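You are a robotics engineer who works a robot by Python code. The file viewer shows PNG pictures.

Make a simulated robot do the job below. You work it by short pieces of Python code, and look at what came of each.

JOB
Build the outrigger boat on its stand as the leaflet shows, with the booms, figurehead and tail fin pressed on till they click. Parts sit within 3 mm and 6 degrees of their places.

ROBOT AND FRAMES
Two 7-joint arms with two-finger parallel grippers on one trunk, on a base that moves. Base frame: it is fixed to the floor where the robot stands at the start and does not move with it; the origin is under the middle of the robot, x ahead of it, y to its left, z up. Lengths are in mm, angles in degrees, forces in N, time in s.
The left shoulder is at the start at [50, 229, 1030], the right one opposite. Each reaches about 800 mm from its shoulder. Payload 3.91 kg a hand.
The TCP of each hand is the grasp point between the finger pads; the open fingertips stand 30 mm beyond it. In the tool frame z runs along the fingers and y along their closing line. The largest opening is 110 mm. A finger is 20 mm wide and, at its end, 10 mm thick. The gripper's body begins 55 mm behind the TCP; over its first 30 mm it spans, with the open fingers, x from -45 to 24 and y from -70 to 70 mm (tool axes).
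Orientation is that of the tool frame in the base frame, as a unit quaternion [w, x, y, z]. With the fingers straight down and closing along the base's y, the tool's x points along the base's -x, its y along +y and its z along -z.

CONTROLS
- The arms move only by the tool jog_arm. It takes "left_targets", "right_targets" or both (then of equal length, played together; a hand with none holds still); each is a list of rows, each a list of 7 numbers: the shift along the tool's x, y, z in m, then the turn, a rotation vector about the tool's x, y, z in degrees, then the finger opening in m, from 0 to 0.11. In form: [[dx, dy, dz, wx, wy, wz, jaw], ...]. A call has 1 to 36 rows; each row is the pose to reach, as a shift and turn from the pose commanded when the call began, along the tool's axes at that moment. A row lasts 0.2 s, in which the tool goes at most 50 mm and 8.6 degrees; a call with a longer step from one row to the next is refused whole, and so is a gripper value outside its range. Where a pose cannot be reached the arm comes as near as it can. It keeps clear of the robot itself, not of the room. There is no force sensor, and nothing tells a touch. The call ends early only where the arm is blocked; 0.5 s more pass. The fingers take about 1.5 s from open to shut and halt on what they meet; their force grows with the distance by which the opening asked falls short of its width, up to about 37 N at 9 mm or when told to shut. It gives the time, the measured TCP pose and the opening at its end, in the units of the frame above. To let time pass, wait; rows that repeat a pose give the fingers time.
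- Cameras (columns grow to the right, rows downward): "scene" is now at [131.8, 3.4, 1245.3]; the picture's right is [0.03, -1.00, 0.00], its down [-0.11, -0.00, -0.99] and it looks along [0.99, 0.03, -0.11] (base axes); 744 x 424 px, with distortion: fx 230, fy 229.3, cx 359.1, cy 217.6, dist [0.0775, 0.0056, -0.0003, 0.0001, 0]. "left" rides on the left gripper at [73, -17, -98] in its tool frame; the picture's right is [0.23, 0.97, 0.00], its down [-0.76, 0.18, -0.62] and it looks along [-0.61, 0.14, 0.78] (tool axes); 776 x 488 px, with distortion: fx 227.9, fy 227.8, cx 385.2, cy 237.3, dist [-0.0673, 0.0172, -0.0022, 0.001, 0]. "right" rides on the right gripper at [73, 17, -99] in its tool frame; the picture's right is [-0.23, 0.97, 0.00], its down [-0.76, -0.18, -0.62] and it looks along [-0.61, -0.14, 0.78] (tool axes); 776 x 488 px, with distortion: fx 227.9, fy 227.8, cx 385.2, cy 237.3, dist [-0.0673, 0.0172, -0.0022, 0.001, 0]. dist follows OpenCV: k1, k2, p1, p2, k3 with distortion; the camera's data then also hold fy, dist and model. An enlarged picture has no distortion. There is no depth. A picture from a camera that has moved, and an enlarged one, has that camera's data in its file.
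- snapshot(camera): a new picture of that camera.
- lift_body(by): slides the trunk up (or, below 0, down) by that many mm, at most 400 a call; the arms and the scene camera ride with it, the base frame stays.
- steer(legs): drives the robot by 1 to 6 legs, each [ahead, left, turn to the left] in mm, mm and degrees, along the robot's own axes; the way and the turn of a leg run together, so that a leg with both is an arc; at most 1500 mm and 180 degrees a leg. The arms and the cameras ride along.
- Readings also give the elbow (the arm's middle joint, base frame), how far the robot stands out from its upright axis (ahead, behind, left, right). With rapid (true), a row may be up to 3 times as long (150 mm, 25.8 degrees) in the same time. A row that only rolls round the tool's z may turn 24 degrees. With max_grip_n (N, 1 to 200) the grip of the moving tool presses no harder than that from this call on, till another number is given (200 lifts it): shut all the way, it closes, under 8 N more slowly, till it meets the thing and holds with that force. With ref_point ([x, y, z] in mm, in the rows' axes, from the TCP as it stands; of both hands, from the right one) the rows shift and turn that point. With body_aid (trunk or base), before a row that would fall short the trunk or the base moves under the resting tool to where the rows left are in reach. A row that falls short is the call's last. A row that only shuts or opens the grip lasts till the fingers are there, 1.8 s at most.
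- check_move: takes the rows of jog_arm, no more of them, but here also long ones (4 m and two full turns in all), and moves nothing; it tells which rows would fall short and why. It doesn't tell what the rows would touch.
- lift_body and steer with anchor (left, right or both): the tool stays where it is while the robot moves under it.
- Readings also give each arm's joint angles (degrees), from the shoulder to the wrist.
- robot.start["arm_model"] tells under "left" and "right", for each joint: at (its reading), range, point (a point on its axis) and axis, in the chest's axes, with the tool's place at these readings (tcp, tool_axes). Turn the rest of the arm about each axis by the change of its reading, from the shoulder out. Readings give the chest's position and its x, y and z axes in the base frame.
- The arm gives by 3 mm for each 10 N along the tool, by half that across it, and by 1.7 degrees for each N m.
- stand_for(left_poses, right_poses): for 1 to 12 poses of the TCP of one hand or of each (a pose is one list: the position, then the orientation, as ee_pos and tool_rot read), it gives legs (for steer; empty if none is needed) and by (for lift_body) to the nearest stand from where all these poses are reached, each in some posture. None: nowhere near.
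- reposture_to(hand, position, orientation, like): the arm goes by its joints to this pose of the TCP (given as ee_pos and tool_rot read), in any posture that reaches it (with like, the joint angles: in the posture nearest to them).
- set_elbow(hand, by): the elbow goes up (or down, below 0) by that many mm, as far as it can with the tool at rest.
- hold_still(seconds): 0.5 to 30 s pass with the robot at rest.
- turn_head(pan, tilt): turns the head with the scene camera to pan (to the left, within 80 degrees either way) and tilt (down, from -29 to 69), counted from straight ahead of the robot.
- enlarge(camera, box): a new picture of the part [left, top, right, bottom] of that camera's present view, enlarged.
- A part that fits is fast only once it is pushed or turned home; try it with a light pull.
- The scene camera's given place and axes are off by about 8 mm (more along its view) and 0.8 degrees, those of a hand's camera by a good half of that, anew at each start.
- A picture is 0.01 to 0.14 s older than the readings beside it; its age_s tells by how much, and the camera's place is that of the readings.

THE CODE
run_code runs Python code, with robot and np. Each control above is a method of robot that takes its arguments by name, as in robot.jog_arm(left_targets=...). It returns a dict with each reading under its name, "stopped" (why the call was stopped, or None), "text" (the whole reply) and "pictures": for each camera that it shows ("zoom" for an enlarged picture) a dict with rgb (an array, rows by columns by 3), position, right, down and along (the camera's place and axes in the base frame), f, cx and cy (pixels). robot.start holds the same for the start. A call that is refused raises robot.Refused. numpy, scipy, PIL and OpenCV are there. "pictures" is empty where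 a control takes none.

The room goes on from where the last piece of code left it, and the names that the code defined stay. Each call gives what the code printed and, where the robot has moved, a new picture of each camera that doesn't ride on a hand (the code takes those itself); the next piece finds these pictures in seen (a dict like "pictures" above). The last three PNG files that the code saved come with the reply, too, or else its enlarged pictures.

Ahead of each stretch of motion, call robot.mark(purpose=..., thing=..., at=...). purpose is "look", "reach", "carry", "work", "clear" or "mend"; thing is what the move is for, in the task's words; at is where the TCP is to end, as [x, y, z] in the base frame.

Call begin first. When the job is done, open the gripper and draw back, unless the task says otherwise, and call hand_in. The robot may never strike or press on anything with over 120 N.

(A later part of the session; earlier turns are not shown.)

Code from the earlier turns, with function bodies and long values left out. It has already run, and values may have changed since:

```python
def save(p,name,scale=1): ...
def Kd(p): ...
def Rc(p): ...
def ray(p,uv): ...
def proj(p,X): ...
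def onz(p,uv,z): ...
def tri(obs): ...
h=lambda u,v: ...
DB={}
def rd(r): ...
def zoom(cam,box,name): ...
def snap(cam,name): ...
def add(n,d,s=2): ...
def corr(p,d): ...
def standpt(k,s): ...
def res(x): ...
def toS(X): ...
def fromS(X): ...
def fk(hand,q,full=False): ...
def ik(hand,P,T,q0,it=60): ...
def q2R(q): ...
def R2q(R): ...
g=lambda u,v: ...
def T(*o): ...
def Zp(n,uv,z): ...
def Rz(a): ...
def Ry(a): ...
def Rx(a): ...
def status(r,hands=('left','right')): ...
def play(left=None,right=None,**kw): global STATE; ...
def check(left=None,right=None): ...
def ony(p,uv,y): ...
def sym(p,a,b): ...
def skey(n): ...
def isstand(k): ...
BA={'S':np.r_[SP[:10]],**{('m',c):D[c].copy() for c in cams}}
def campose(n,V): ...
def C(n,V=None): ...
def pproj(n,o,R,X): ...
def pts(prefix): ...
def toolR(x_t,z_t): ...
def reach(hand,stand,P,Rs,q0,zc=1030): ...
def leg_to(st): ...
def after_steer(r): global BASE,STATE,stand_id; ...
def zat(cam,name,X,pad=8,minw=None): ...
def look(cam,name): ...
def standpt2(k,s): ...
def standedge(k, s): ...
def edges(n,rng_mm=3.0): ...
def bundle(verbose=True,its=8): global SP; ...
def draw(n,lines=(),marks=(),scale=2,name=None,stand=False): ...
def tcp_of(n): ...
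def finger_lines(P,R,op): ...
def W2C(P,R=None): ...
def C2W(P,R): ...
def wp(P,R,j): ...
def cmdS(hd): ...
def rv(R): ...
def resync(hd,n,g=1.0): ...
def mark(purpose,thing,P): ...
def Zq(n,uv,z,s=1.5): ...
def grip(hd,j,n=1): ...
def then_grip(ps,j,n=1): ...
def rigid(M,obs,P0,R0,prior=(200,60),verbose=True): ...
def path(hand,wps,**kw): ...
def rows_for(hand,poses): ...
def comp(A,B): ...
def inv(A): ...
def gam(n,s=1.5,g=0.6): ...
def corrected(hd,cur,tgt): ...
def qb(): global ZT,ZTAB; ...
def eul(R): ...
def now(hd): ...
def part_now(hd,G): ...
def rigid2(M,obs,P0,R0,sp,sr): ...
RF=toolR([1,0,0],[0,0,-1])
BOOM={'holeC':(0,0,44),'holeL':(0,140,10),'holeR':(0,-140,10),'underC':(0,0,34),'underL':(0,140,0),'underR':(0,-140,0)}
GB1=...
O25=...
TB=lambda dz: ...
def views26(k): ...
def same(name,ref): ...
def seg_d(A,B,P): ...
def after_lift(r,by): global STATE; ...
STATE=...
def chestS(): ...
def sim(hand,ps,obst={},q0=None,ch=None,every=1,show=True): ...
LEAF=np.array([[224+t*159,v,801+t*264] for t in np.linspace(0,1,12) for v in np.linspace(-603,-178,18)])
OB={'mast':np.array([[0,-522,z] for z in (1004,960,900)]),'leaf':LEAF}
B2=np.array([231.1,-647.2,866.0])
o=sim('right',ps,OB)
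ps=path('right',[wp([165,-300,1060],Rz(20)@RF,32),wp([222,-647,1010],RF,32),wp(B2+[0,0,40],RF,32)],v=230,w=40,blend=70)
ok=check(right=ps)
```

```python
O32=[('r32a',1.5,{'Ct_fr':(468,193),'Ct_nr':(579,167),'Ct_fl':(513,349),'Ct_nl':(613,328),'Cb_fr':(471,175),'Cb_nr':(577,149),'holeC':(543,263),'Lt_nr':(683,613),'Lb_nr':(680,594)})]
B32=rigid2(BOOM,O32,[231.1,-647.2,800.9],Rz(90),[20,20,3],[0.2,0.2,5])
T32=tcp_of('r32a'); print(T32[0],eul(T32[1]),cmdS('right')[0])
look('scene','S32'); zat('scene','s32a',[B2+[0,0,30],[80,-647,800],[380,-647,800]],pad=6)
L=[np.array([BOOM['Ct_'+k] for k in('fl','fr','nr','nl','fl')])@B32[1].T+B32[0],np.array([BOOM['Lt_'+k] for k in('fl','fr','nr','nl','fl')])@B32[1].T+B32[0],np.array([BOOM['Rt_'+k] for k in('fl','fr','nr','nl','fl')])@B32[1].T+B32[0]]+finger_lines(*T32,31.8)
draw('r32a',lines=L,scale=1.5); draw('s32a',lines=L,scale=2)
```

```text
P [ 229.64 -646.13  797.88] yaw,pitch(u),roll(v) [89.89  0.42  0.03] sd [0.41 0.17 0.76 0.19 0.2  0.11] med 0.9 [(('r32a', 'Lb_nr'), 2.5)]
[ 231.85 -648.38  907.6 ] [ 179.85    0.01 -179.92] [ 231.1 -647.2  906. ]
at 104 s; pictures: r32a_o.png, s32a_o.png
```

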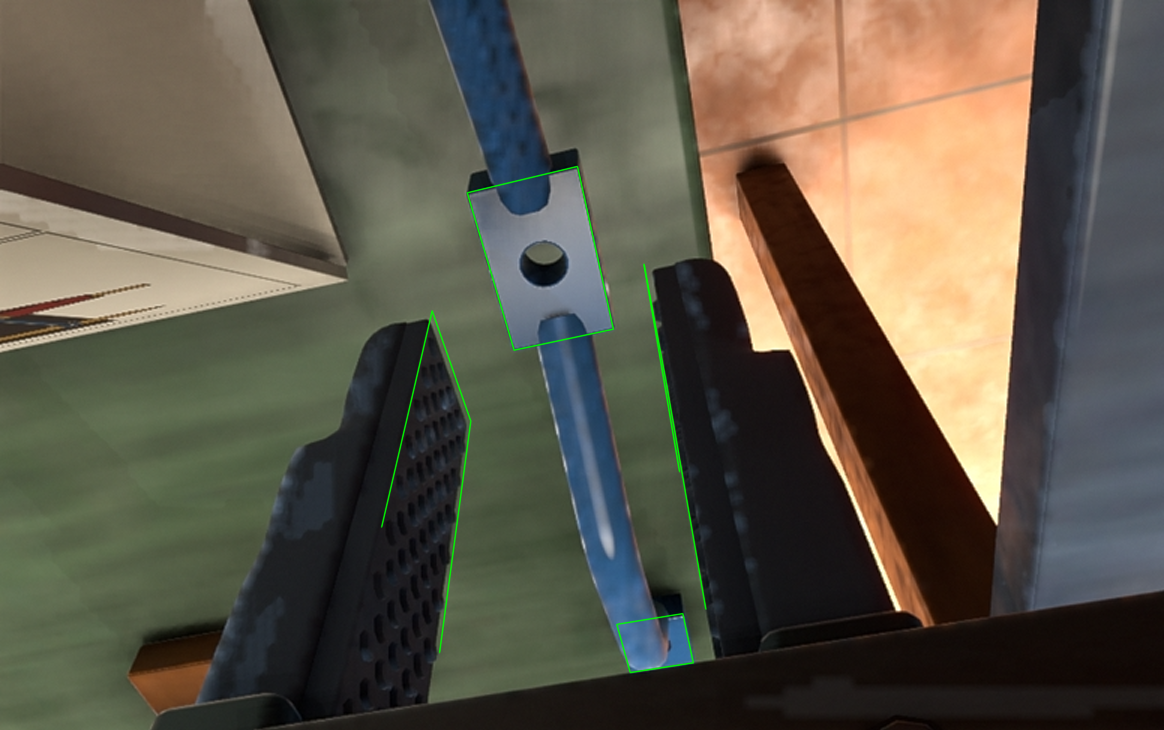

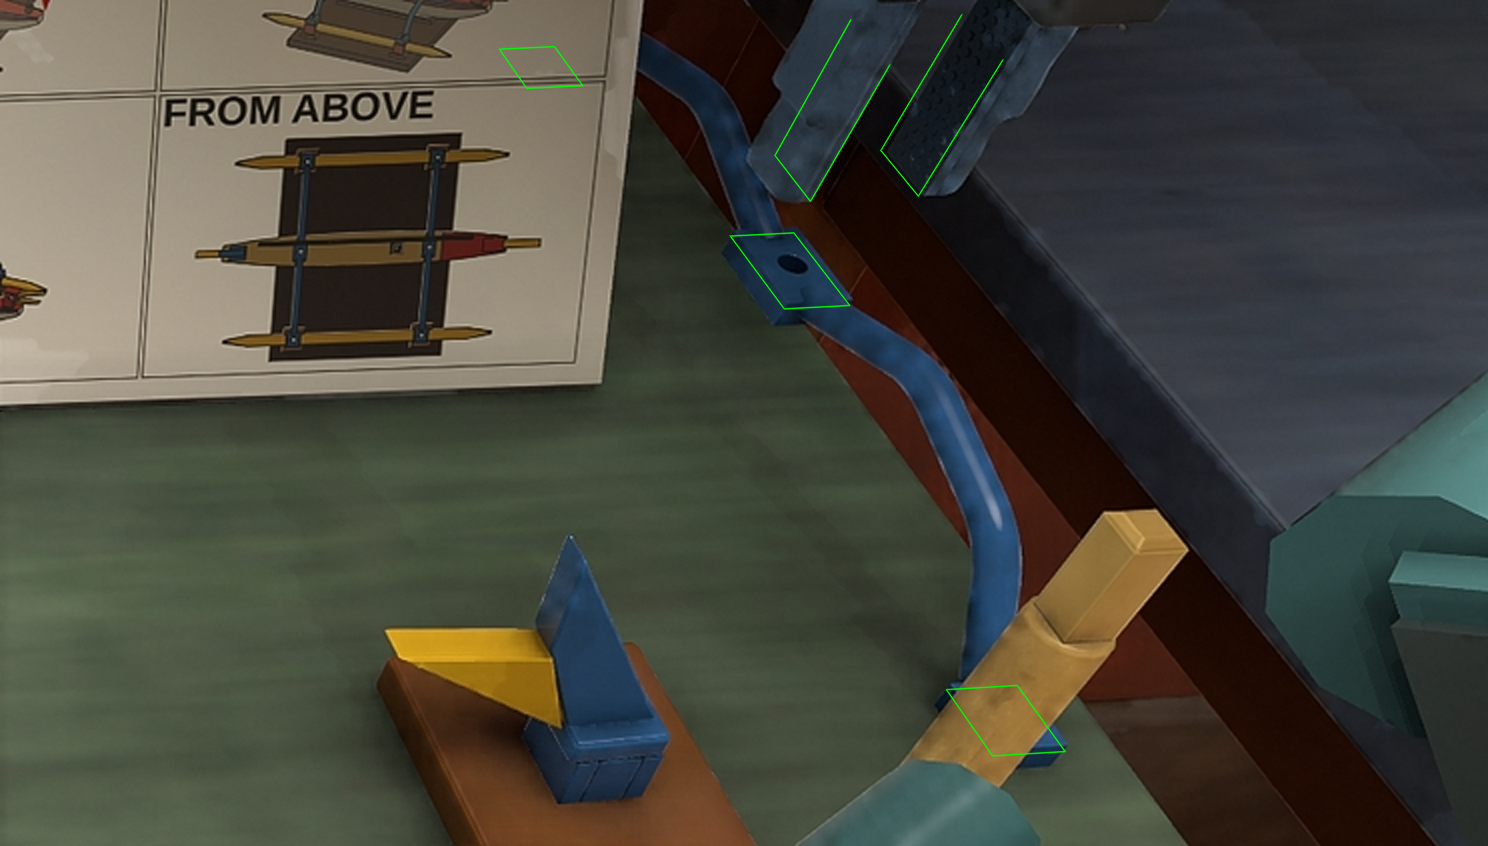

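```python
O32.append(('s32a',2,{'holeC':(792,264),'Ct_fr':(730,237),'Ct_nr':(795,232),'Ct_fl':(785,309),'Ct_nl':(851,303),'Cb_fl':(777,325),'Cb_fr':(722,255)}))
B32=rigid2(BOOM,O32,[231.1,-647.2,800.9],Rz(90),[20,20,3],[0.2,0.2,5])
Pc,Rc0=cmdS('right'); tg=Pc+[-1.5,2.0,-42.6]
ps=path('right',[wp(tg,RF,32)],v=90)
mark('reach','boom',tg)
play(right=then_grip(ps,0,1))
look('right','R33'); zat('right','r33a',[tg+[0,0,-25],[80,-647,800],tg+[30,0,-20]],pad=20)
look('scene','S33'); zat('scene','s33a',[B2+[0,0,0],[80,-647,800],[380,-647,800]],pad=6)
gam('r33a'); gam('s33a',2)
```

```text
P [ 230.08 -646.26  798.82] yaw,pitch(u),roll(v) [89.85  0.26  0.02] sd [0.16 0.15 0.23 0.19 0.14 0.1 ] med 1.36 [(('r32a', 'Lb_nr'), 2.3), (('s32a', 'Ct_fr'), 2.2), (('s32a', 'Cb_fl'), 3.9), (('s32a', 'Cb_fr'), 2.1)]
t=105.6 stopped=None
 right: S=[ 230.51 -646.31  862.8 ] err(S)=[ 0.27 -1.3  -0.6 ] rot=[-0.23 -0.03  0.  ] open=19.0 q=[88.1, 80.1, -128.1, 45.5, -60.0, 62.3, -13.1] elbow=[ -29.37 -569.76 1182.2 ]
 chest=[463.6, 36.9, 1197.1] base=[464.4, 38.5, 42.0]
["right joints allow a turn about the tool's z of: [180.0, -160.0]"]
at 106 s; pictures: scene, r33a.png, s33a.png
```

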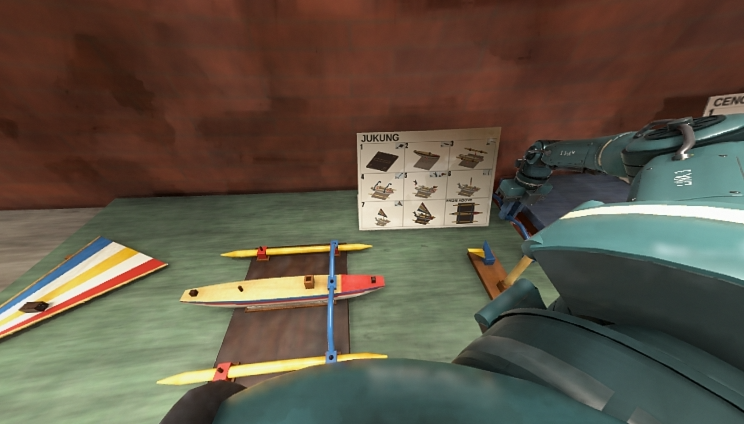

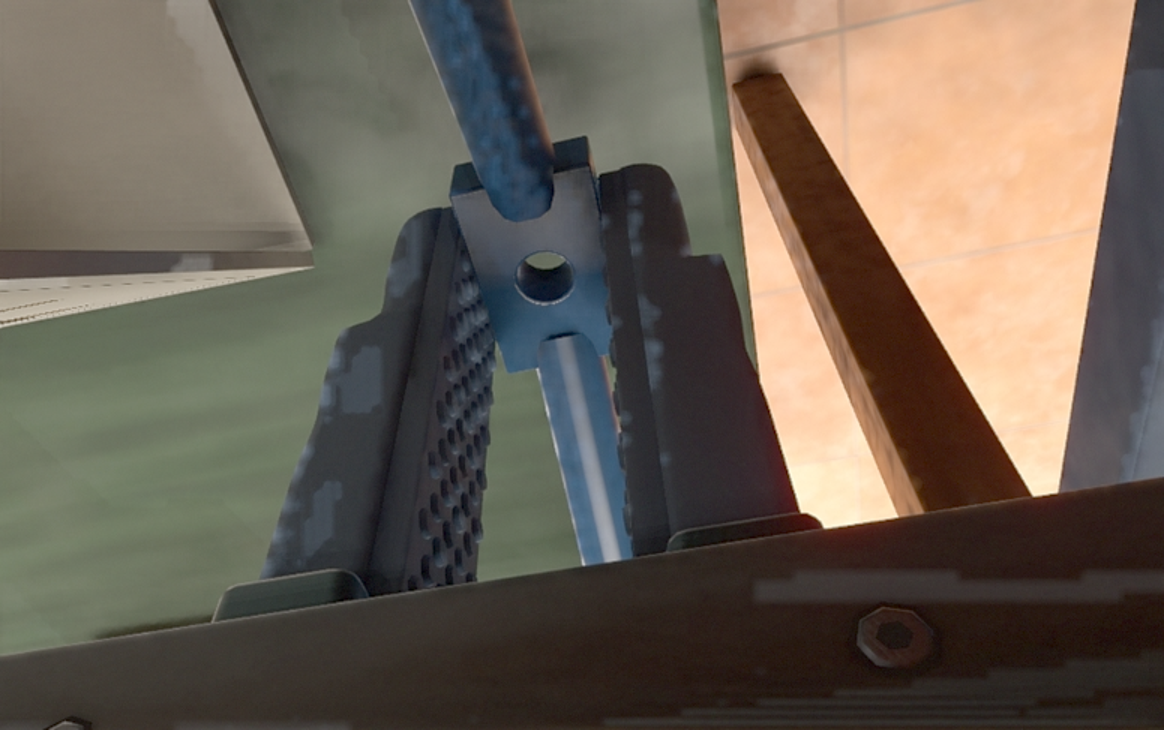

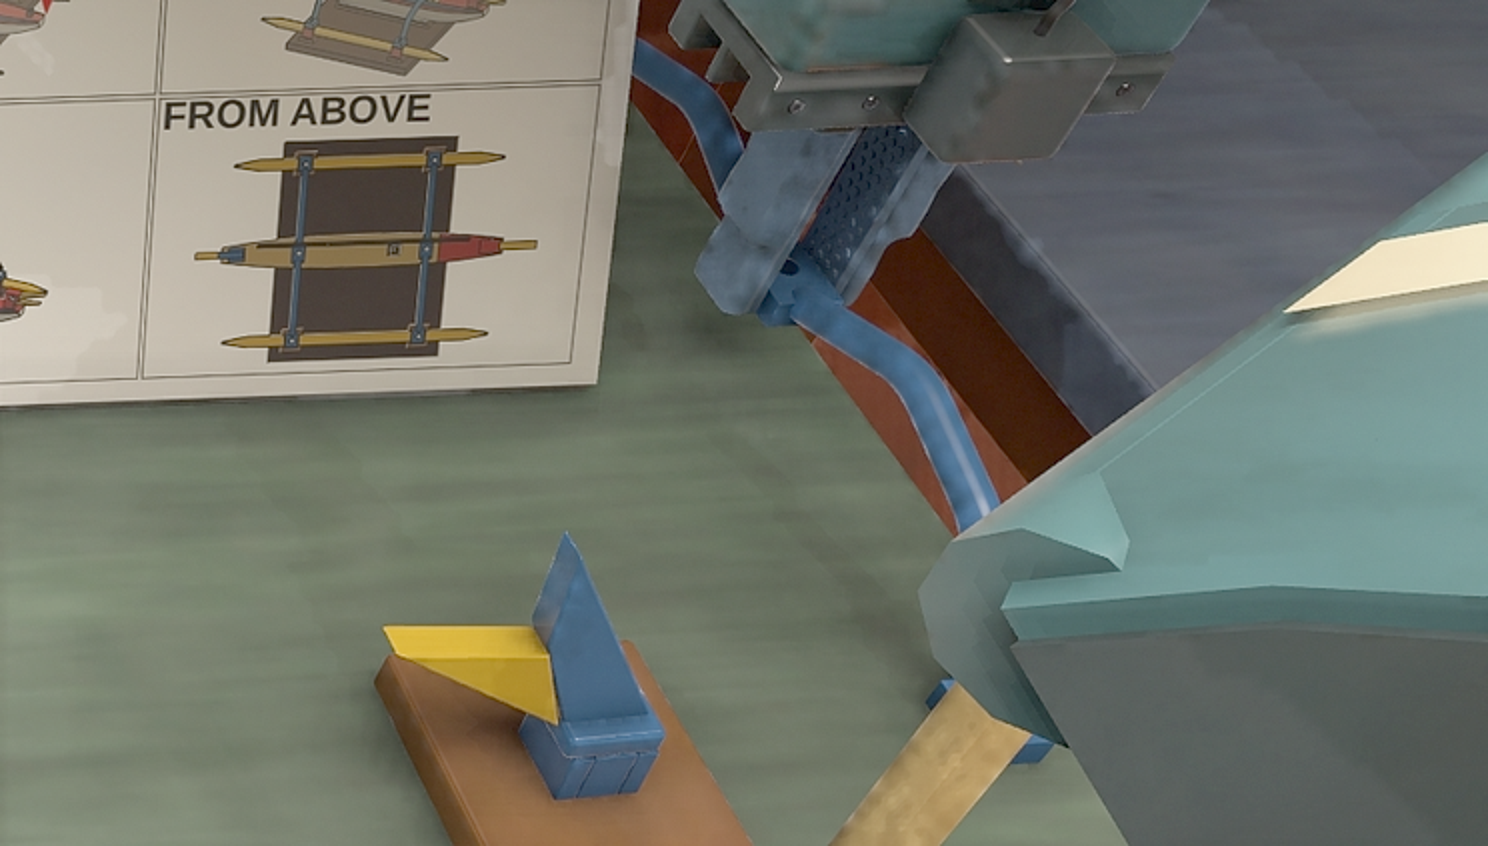

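```python
O33=[('r33a',1.5,{'Ct_fr':(451,197),'Ct_nr':(591,165),'Ct_fl':(508,373),'Cb_fr':(455,166),'Cb_nr':(587,136),'holeC':(544,278)})]
T33=tcp_of('r33a')
B33=rigid2(BOOM,O33,B32[0],Rz(90),[5,5,1.0],[0.3,0.3,1])
GB2=comp(inv(B33),T33); print(T33[0],GB2[0],rv(GB2[1]@GB1[1].T))
# boom 1's grip picture for comparison
print(O25)
hov=comp((np.array([0.7,100.3,844.5+26]),Rz(90)),GB2)
P0=cmdS('right')[0]
ps=path('right',[wp(P0+[0,0,50],RF,0),wp([165,-647,1110],RF,0),wp([150,-450,1110],RF,0),wp([20,40,1020],RF,0),wp(hov[0]+[0,0,40],RF,0),wp(hov[0],RF,0)],v=200,blend=40)
check(right=ps); o=sim('right',ps,OB)
ends=np.array([[0,y,z] for y in np.linspace(-151,151,31) for z in (0,)])
for P,R,j in ps:
    B=comp(C2W(P,R),inv(GB2)); E=ends@B[1].T+B[0]
    print(B[0].round(),'leaf',round(min(np.linalg.norm(LEAF-e,axis=1).min() for e in E)),'mast',round(np.linalg.norm(E-[0,-522,1004],axis=1).min()),end=' | ')
```

```text
P [ 230.55 -645.4   798.94] yaw,pitch(u),roll(v) [89.76 -0.09 -0.13] sd [0.35 0.24 0.5  0.29 0.28 0.27] med 0.68 []
[ 231.89 -645.49  864.24] [ 0.06 -1.44 65.3 ] [0.02 0.35 0.27]
[('s25a', 1.5, {'holeL': (649, 213), 'Lt_fr': (531, 129), 'Lt_nr': (683, 128), 'Lt_fl': (611, 303), 'Lt_nl': (774, 301), 'Lb_fl': (582, 340), 'Lb_nl': (745, 338), 'Lb_fr': (505, 166)}), ('s25b', 1.5, {'holeR': (586, 86), 'Rt_fr': (530, 60), 'Rb_fl': (549, 149), 'Rb_nl': (636, 148), 'Cb_fl': (833, 520), 'holeC': (874, 413), 'Ct_nl': (966, 479)}), ('l25a', 1.5, {'holeL': (297, 364), 'Lt_fl': (222, 319), 'Lb_fl': (244, 285), 'Lb_fr': (362, 307), 'Lt_nl': (257, 385), 'Cb_fl': (915, 551), 'Cb_fr': (1078, 580)})]
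30 rows: every row is in reach
end q [  93.    4. -108.   78.  -83.   74.  101.] elbow [  38. -187. 1208.] wrist [   2.  100. 1126.] maxerr 0.1 0.0 {'mast': (168, 'fore', 0), 'leaf': (74, 'wrist', 0)}
[ 228. -645.  808.] leaf 43 mast 244 | [ 227. -645.  837.] leaf 44 mast 221 | [ 219. -645.  874.] leaf 42 mast 191 | [ 207. -645.  911.] leaf 44 mast 164 | [ 195. -646.  948.] leaf 44 mast 142 | [ 183. -646.  985.] leaf 45 mast 129 | [ 172. -645. 1020.] leaf 53 mast 125 | [ 163. -628. 1041.] leaf 53 mast 112 | [ 160. -593. 1045.] leaf 52 mast 82 | [ 157. -555. 1045.] leaf 54 mast 52 | [ 154. -516. 1045.] leaf 58 mast 41 | [ 151. -477. 1045.] leaf 59 mast 61 | [ 145. -439. 1042.] leaf 64 mast 92 | [ 136. -402. 1036.] leaf 68 mast 125 | [ 126. -365. 1029.] leaf 73 mast 159 | [ 116. -328. 1022.] leaf 78 mast 195 | [ 107. -291. 1016.] leaf 83 mast 231 | [  97. -255. 1009.] leaf 87 mast 268 | [  87. -218. 1002.] leaf 93 mast 305 | [  77. -181.  995.] leaf 97 mast 342 | [  67. -144.  989.] leaf 107 mast 379 | [  58. -107.  982.] leaf 128 mast 416 | [ 48. -70. 975.] leaf 155 mast 453 | [ 38. -33. 968.] leaf 186 mast 491 | [ 28.   4. 961.] leaf 218 mast 528 | [ 19.  39. 950.] leaf 250 mast 564 | [  9.  71. 932.] leaf 277 mast 598 | [  3.  93. 905.] leaf 293 mast 623 | [  1. 100. 880.] leaf 296 mast 634 | [  1. 101. 871.] leaf 295 mast 637 |
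at 106 s; pictures: scene
```

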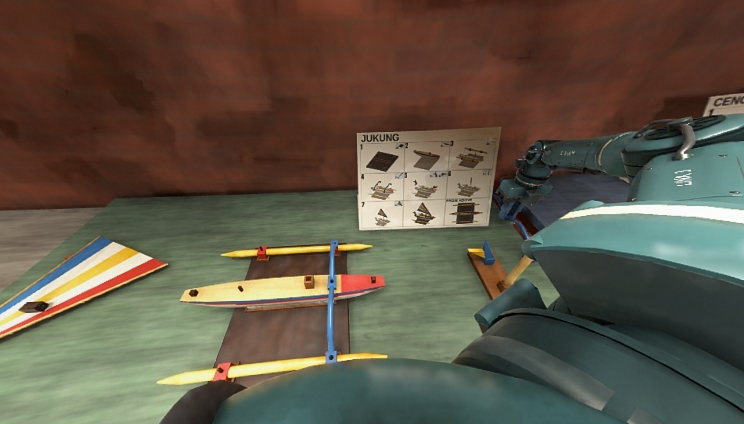

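```python
hov=comp((np.array([0.7,100.3,844.5+22]),Rz(90)),GB2)
ps=path('right',[wp(P0+[0,0,50],RF,0),wp([165,-647,1112],RF,0),wp([150,-450,1112],RF,0),wp([20,50,1020],RF,0),wp(hov[0]+[0,0,40],hov[1],0),wp(hov[0],hov[1],0)],v=200,blend=40)
if check(right=ps):
    mark('carry','boom',hov[0]-[0,0,22])
    play(right=ps)
    look('right','R34'); look('left','L34'); look('scene','S34')
    save(DB['S34'],'S34.png',2); save(DB['L34'],'L34.png',2); save(DB['R34'],'R34.png',2)
```

```text
30 rows: every row is in reach
t=112.1 stopped=None
 right: S=[  1.62  98.52 929.3 ] err(S)=[-0.99 -1.97 -2.5 ] rot=[-0.01  0.14  0.3 ] open=19.0 q=[88.9, 4.7, -103.7, 77.4, -87.9, 76.6, 101.0] elbow=[  40.48 -191.31 1192.  ]
 chest=[463.3, 36.0, 1201.8] base=[464.4, 38.5, 42.0]
["right joints allow a turn about the tool's z of: [70.0, -270.0]"]
at 112 s; pictures: scene, S34.png, L34.png, R34.png
```

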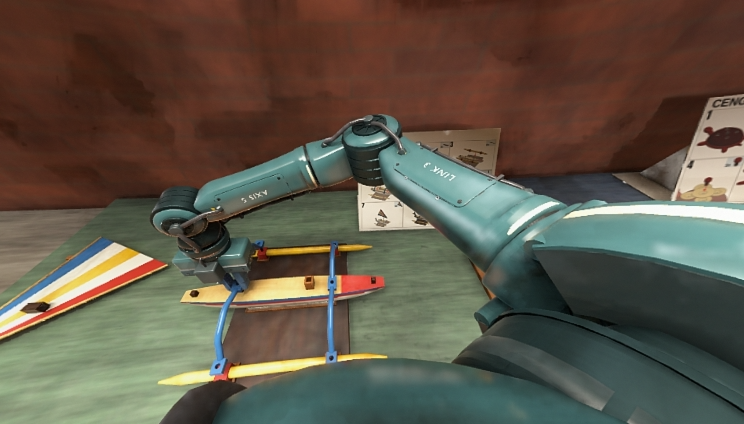

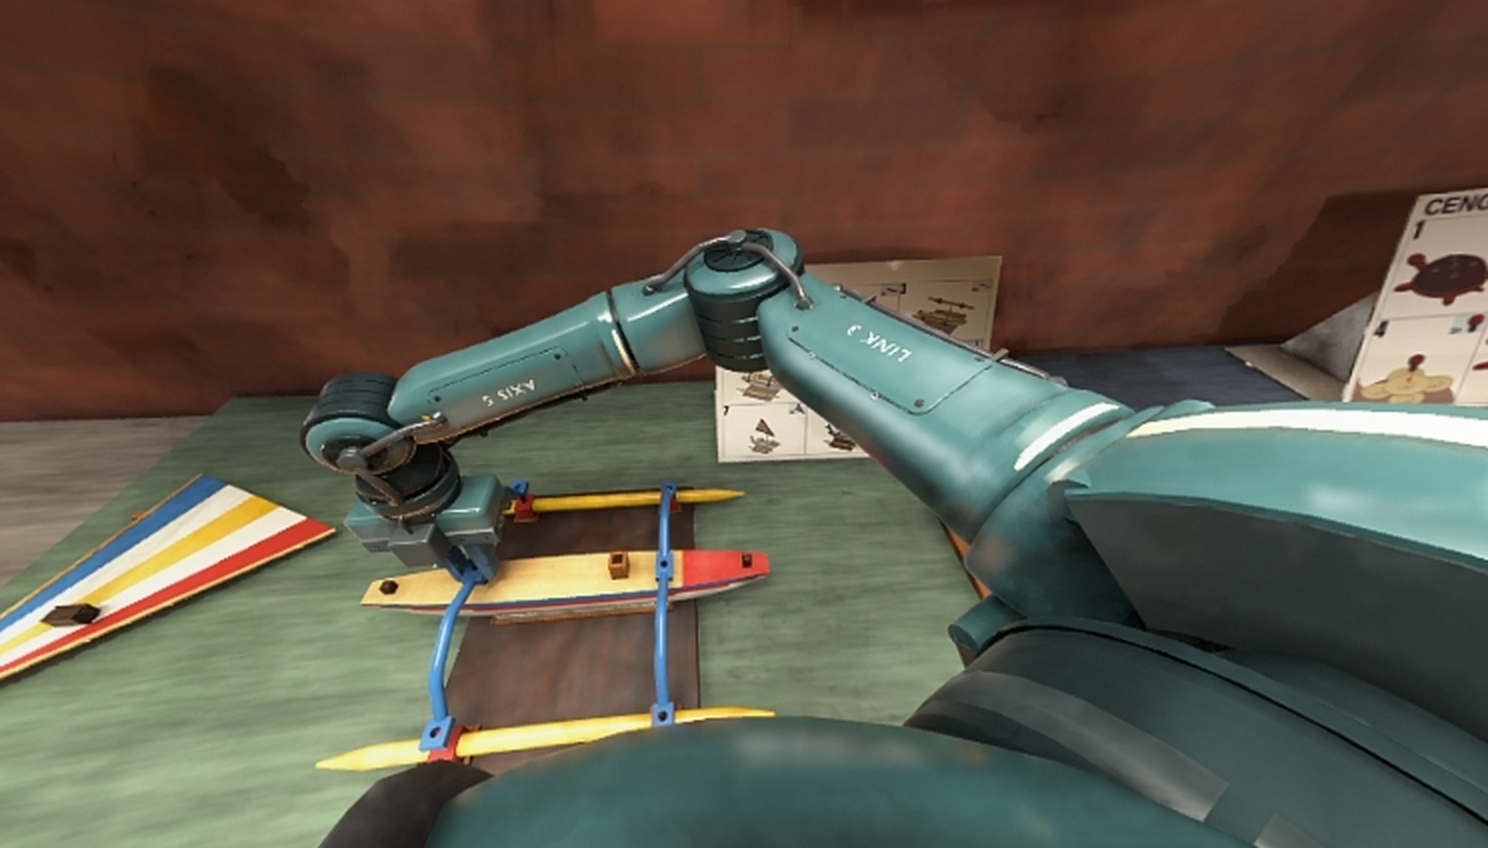

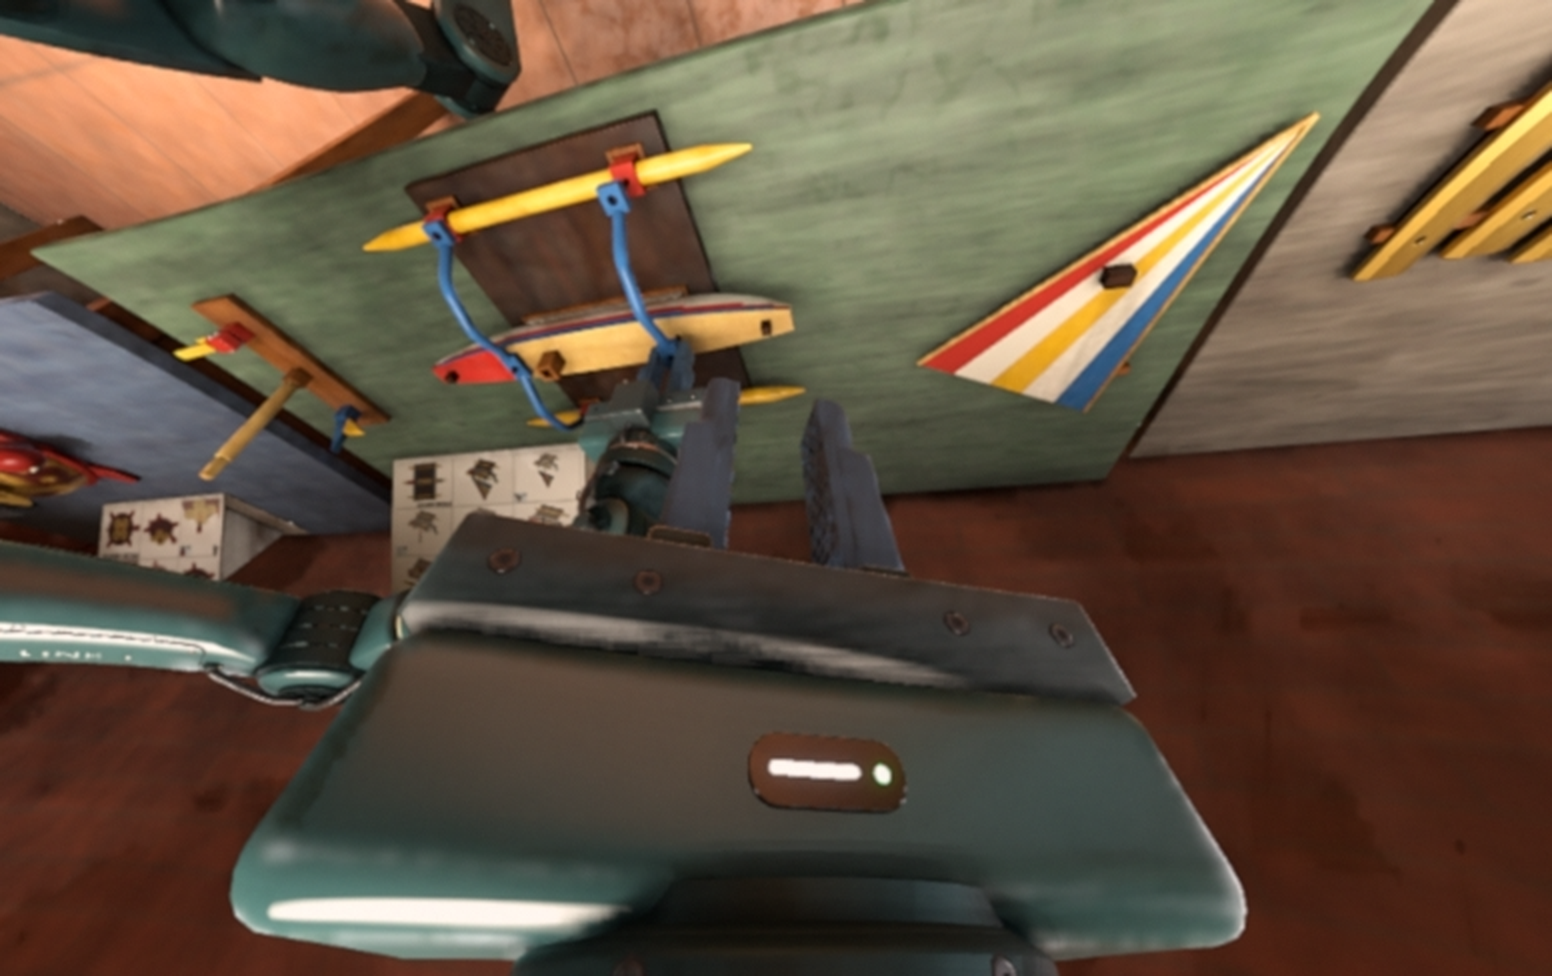

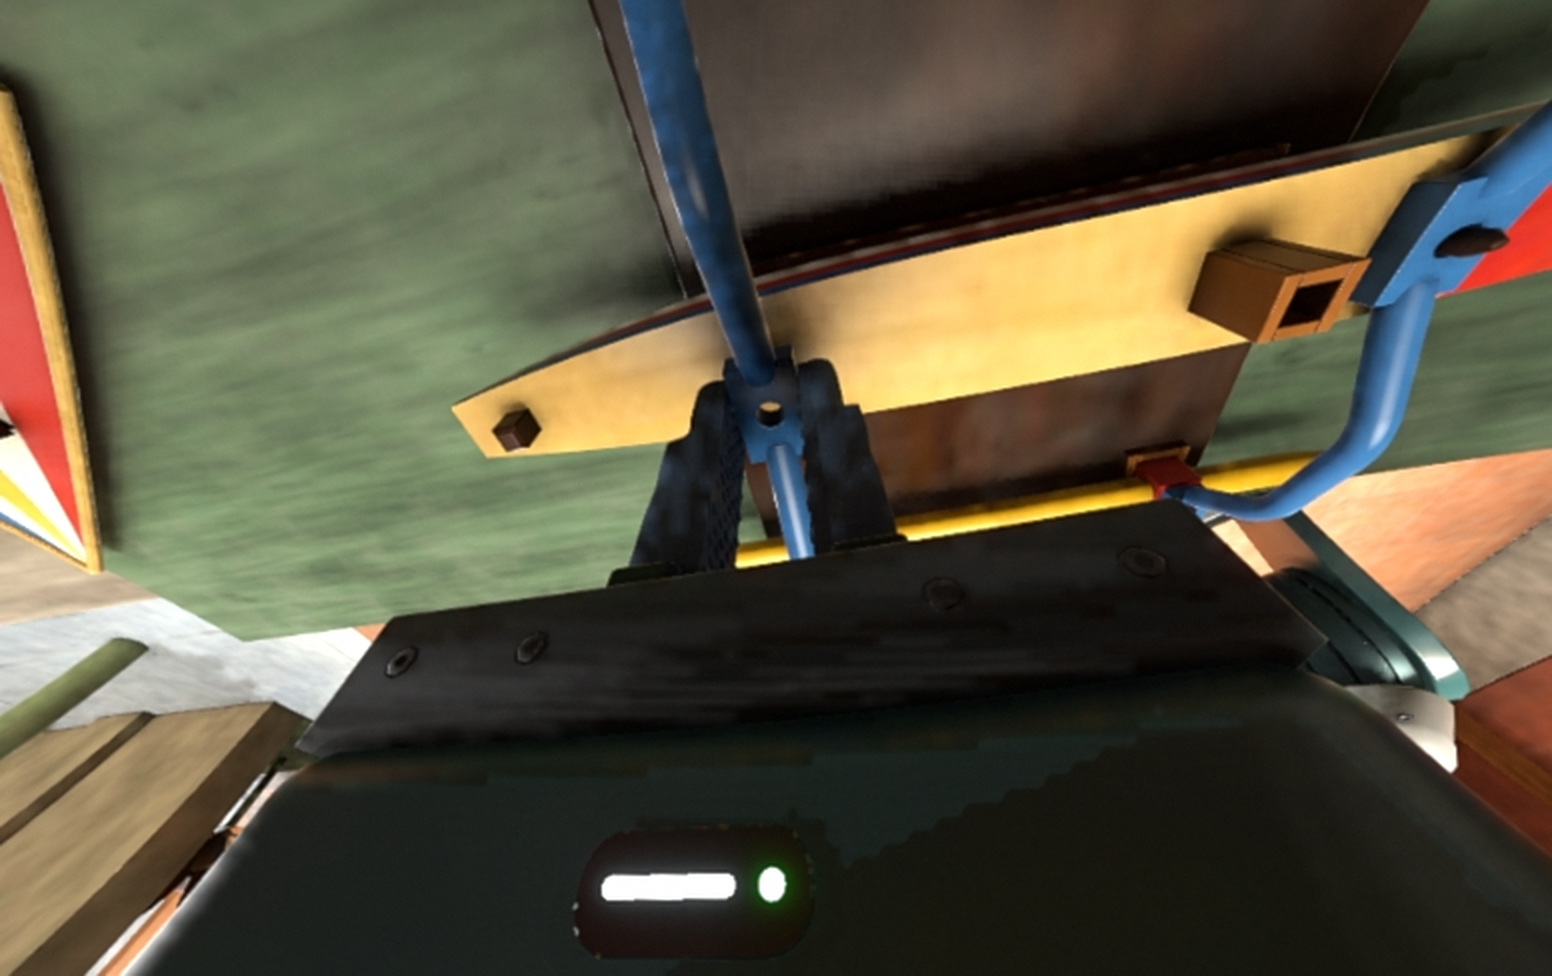

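```python
zat('scene','s34a',[[-140,100,870],[-140,60,820],[-140,130,820]],pad=6)
zat('scene','s34b',[[140,100,880],[0,100,880],[0,195,890]],pad=6)
zat('left','l34a',[[-140,100,860],[0,100,890],[-160,100,820]],pad=6)
for n in('s34a','s34b','l34a','R34'): print(n,edges(n))
gam('s34a');gam('s34b');gam('l34a')
```

```text
s34a 0
s34b 0
l34a 2
R34 3
at 112 s; pictures: s34a.png, s34b.png, l34a.png
```

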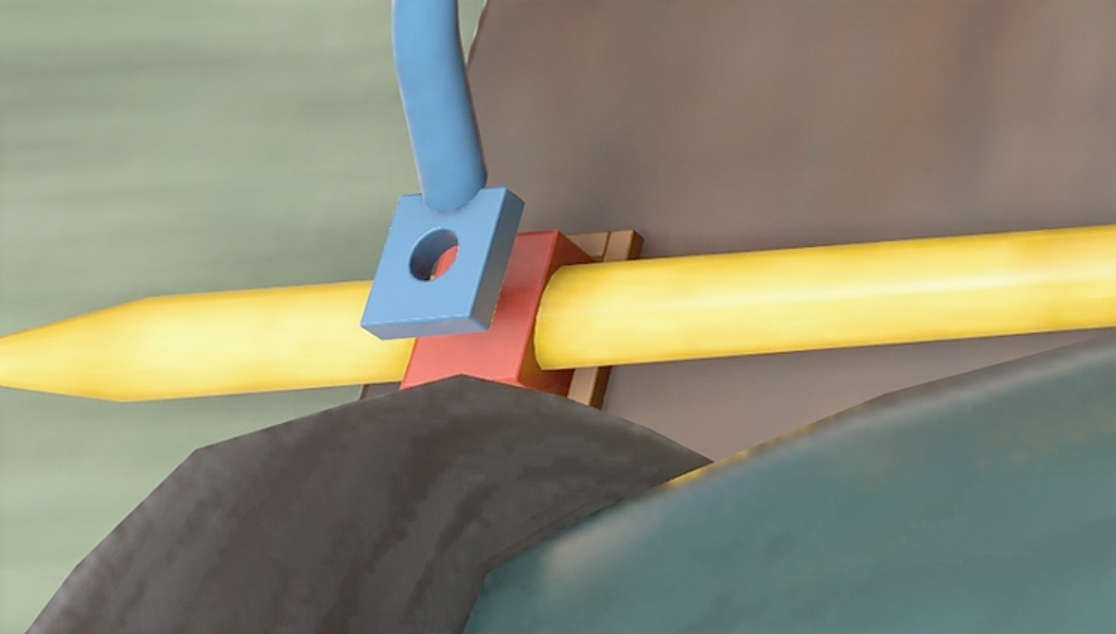

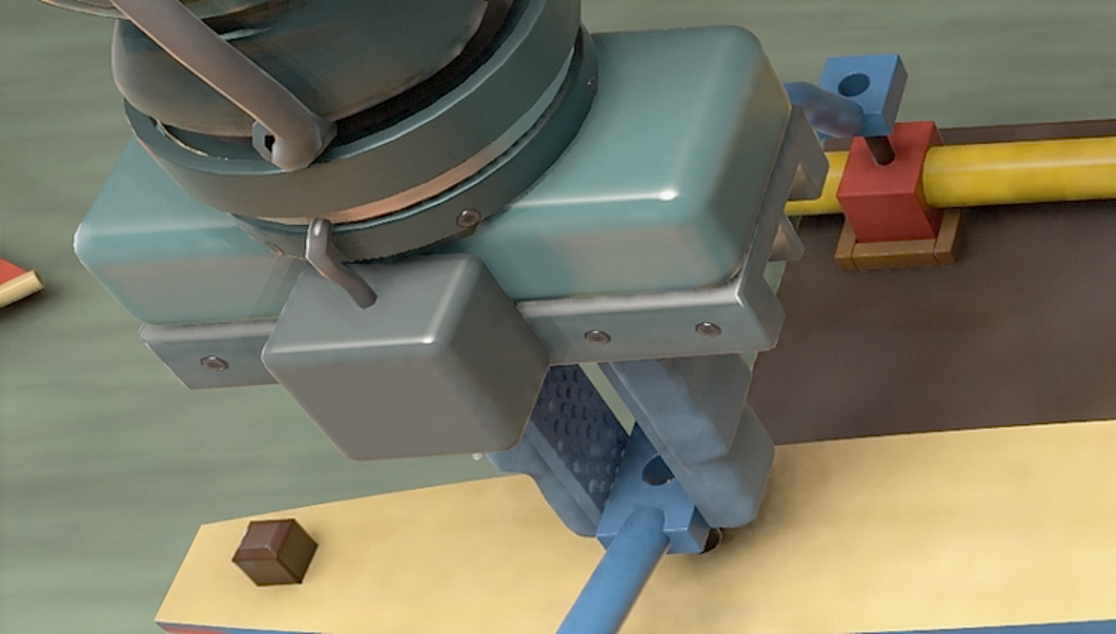

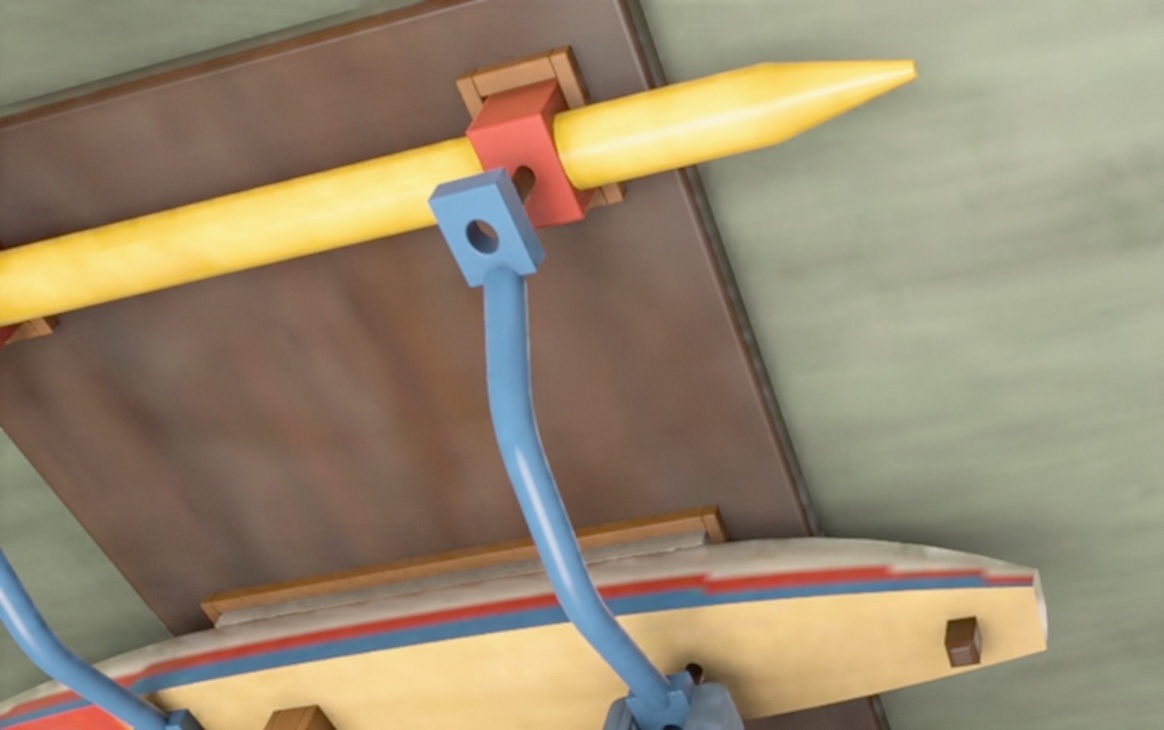

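```python
add('s34a',{'NL.fr':(635,229)},1.5)
add('s34b',{'FL.nl':(834,259),'FL.nr':(953,250),'H2.sternpeg':(266,533),'H2.stern_p':(201,524),'H2.stern_s':(156,621)},1.5)
add('l34a',{'NL.nr':(456,79),'NL.nl':(567,46),'C.nl':(715,513),'C.nr':(200,603),'H2.sternpeg':(964,652),'FN2.tipL':(915,69)},1.5)
add('R34',{'H2.sternpeg':(511,437),'H2.stern_p':(452,407),'H2.stern_s':(487,457)},2)
zat('scene','s34c',[[-140,-100,860],[0,-200,880],[140,-100,860]],pad=6); print(edges('s34c'))
qb()
O34=[('s34a',1.5,{'holeL':(434,254),'Lt_fr':(400,196),'Lt_nr':(508,188),'Lt_fl':(361,324),'Lt_nl':(473,317),'Lb_fl':(377,339),'Lb_nl':(488,331),'Lb_nr':(524,202)}),
('s34b',1.5,{'holeR':(853,84),'Rt_fr':(827,58),'Rt_nr':(899,54),'Rt_nl':(883,112),'Rb_nl':(891,134),'Rb_nr':(907,75),'Ct_fl':(597,534),'Cb_nl':(703,552),'Ct_nl':(690,531),'holeC':(657,470)}),
('l34a',1.5,{'holeL':(482,236),'Lt_nl':(429,201),'Lt_fl':(496,181),'Lt_fr':(537,270),'Lt_nr':(470,288),'Lb_nl':(438,186),'Lb_fl':(504,168),'Lb_fr':(544,256)})]
B34=rigid(BOOM,O34,[0,100,865],Rz(90))
T34=tcp_of('R34'); X=comp(T34,inv(GB2)); print('by hand',X[0],eul(X[1]))
for k,pk in(('underL','FN2.pegL'),('underC','H2.pegA'),('underR','FF2.pegL')): print(k,(B34[1]@BOOM[k]+B34[0]).round(1),toS(BA[pk]).round(1))
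# peg feet on the saddles
print('near peg base',Zq('l34a',(525,176),844.5),'far peg base',Zq('s34b',(884,156),844.5),'hull peg base',Zq('l34a',(694,670),877.7),Zq('s34b',(711,541),877.7))
```

```text
3
med res 0.3 stand [806.43 279.08 822.91  13.19 139.91  99.82  37.08  33.1   43.1
  bad r30a [('H2.sternpeg', np.float64(2.2))] 1/3 edges
  bad l30a [('NL.fl', np.float64(2.0)), ('NR.fl', np.float64(2.5))] 0/2 edges
  bad l34a [('NL.nl', np.float64(4.6)), ('H2.sternpeg', np.float64(3.0))] 0/2 edges
P [  0.77  98.61 866.04] yaw,pitch(u),roll(v) [90.66  0.28 -0.88] sd [0.07 0.1  0.15 0.26 0.05 0.03] med 1.38 [(('s34a', 'Lt_fl'), 2.2), (('s34a', 'Lt_nl'), 2.6), (('s34a', 'Lb_fl'), 2.5), (('s34b', 'holeC'), 5.0), (('l34a', 'Lb_nl'), 2.6), (('l34a', 'Lb_fl'), 2.1), (('l34a', 'Lb_fr'), 2.1)]
by hand [  0.17 100.29 862.85] [90.46  0.02 -0.17]
underL [-139.2   97.   866.7] [-139.6  101.3  859.6]
underC [  0.9  98.1 900. ] [  1.3  99.4 894.6]
underR [140.8 100.2 865.3] [140.4 100.1 859.6]
near peg base [-139.74  100.73  844.5 ] far peg base [139.8  100.47 844.5 ] hull peg base [  1.12  99.38 877.7 ] [  0.66  98.55 877.7 ]
at 112 s; pictures: 351_zoom.png
```

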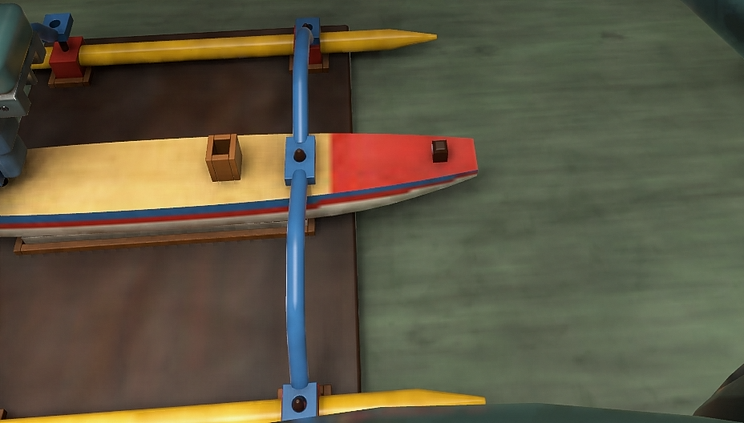

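```python
add('l34a',{'NL.nl':(564,51),'NL.nr':(456,81),'H2.sternpeg':(964,655)},1.5)
add('s34c',{'H2.bowpeg':(441,144),'H2.pegF':(300,153)},1)
qb()
B34=rigid(BOOM,O34,[0,100,865],Rz(90))
def boomlines(B): return [np.array([BOOM[p+k] for k in('fl','fr','nr','nl','fl')])@B[1].T+B[0] for p in('Ct_','Cb_','Lt_','Lb_','Rt_','Rb_')]
def pegs(): return [np.array([[*toS(BA[k])[:2],z0],toS(BA[k])]) for k,z0 in(('FN2.pegL',844.5),('FF2.pegL',844.5),('H2.pegA',877.7))]
for n in('s34a','s34b','l34a'): draw(n,lines=boomlines(B34)+pegs(),stand=True,scale=2)
```

```text
med res 0.3 stand [806.41 279.06 822.94  13.19 139.9   99.82  37.08  33.1   43.1
P [  0.82  98.64 866.  ] yaw,pitch(u),roll(v) [90.66  0.26 -0.88] sd [0.07 0.1  0.15 0.26 0.05 0.03] med 1.4 [(('s34a', 'Lt_fl'), 2.2), (('s34a', 'Lt_nl'), 2.6), (('s34a', 'Lb_fl'), 2.5), (('s34b', 'holeC'), 5.0), (('l34a', 'Lb_nl'), 2.5), (('l34a', 'Lb_fl'), 2.0), (('l34a', 'Lb_fr'), 2.1)]
at 112 s; pictures: s34a_o.png, s34b_o.png, l34a_o.png
```

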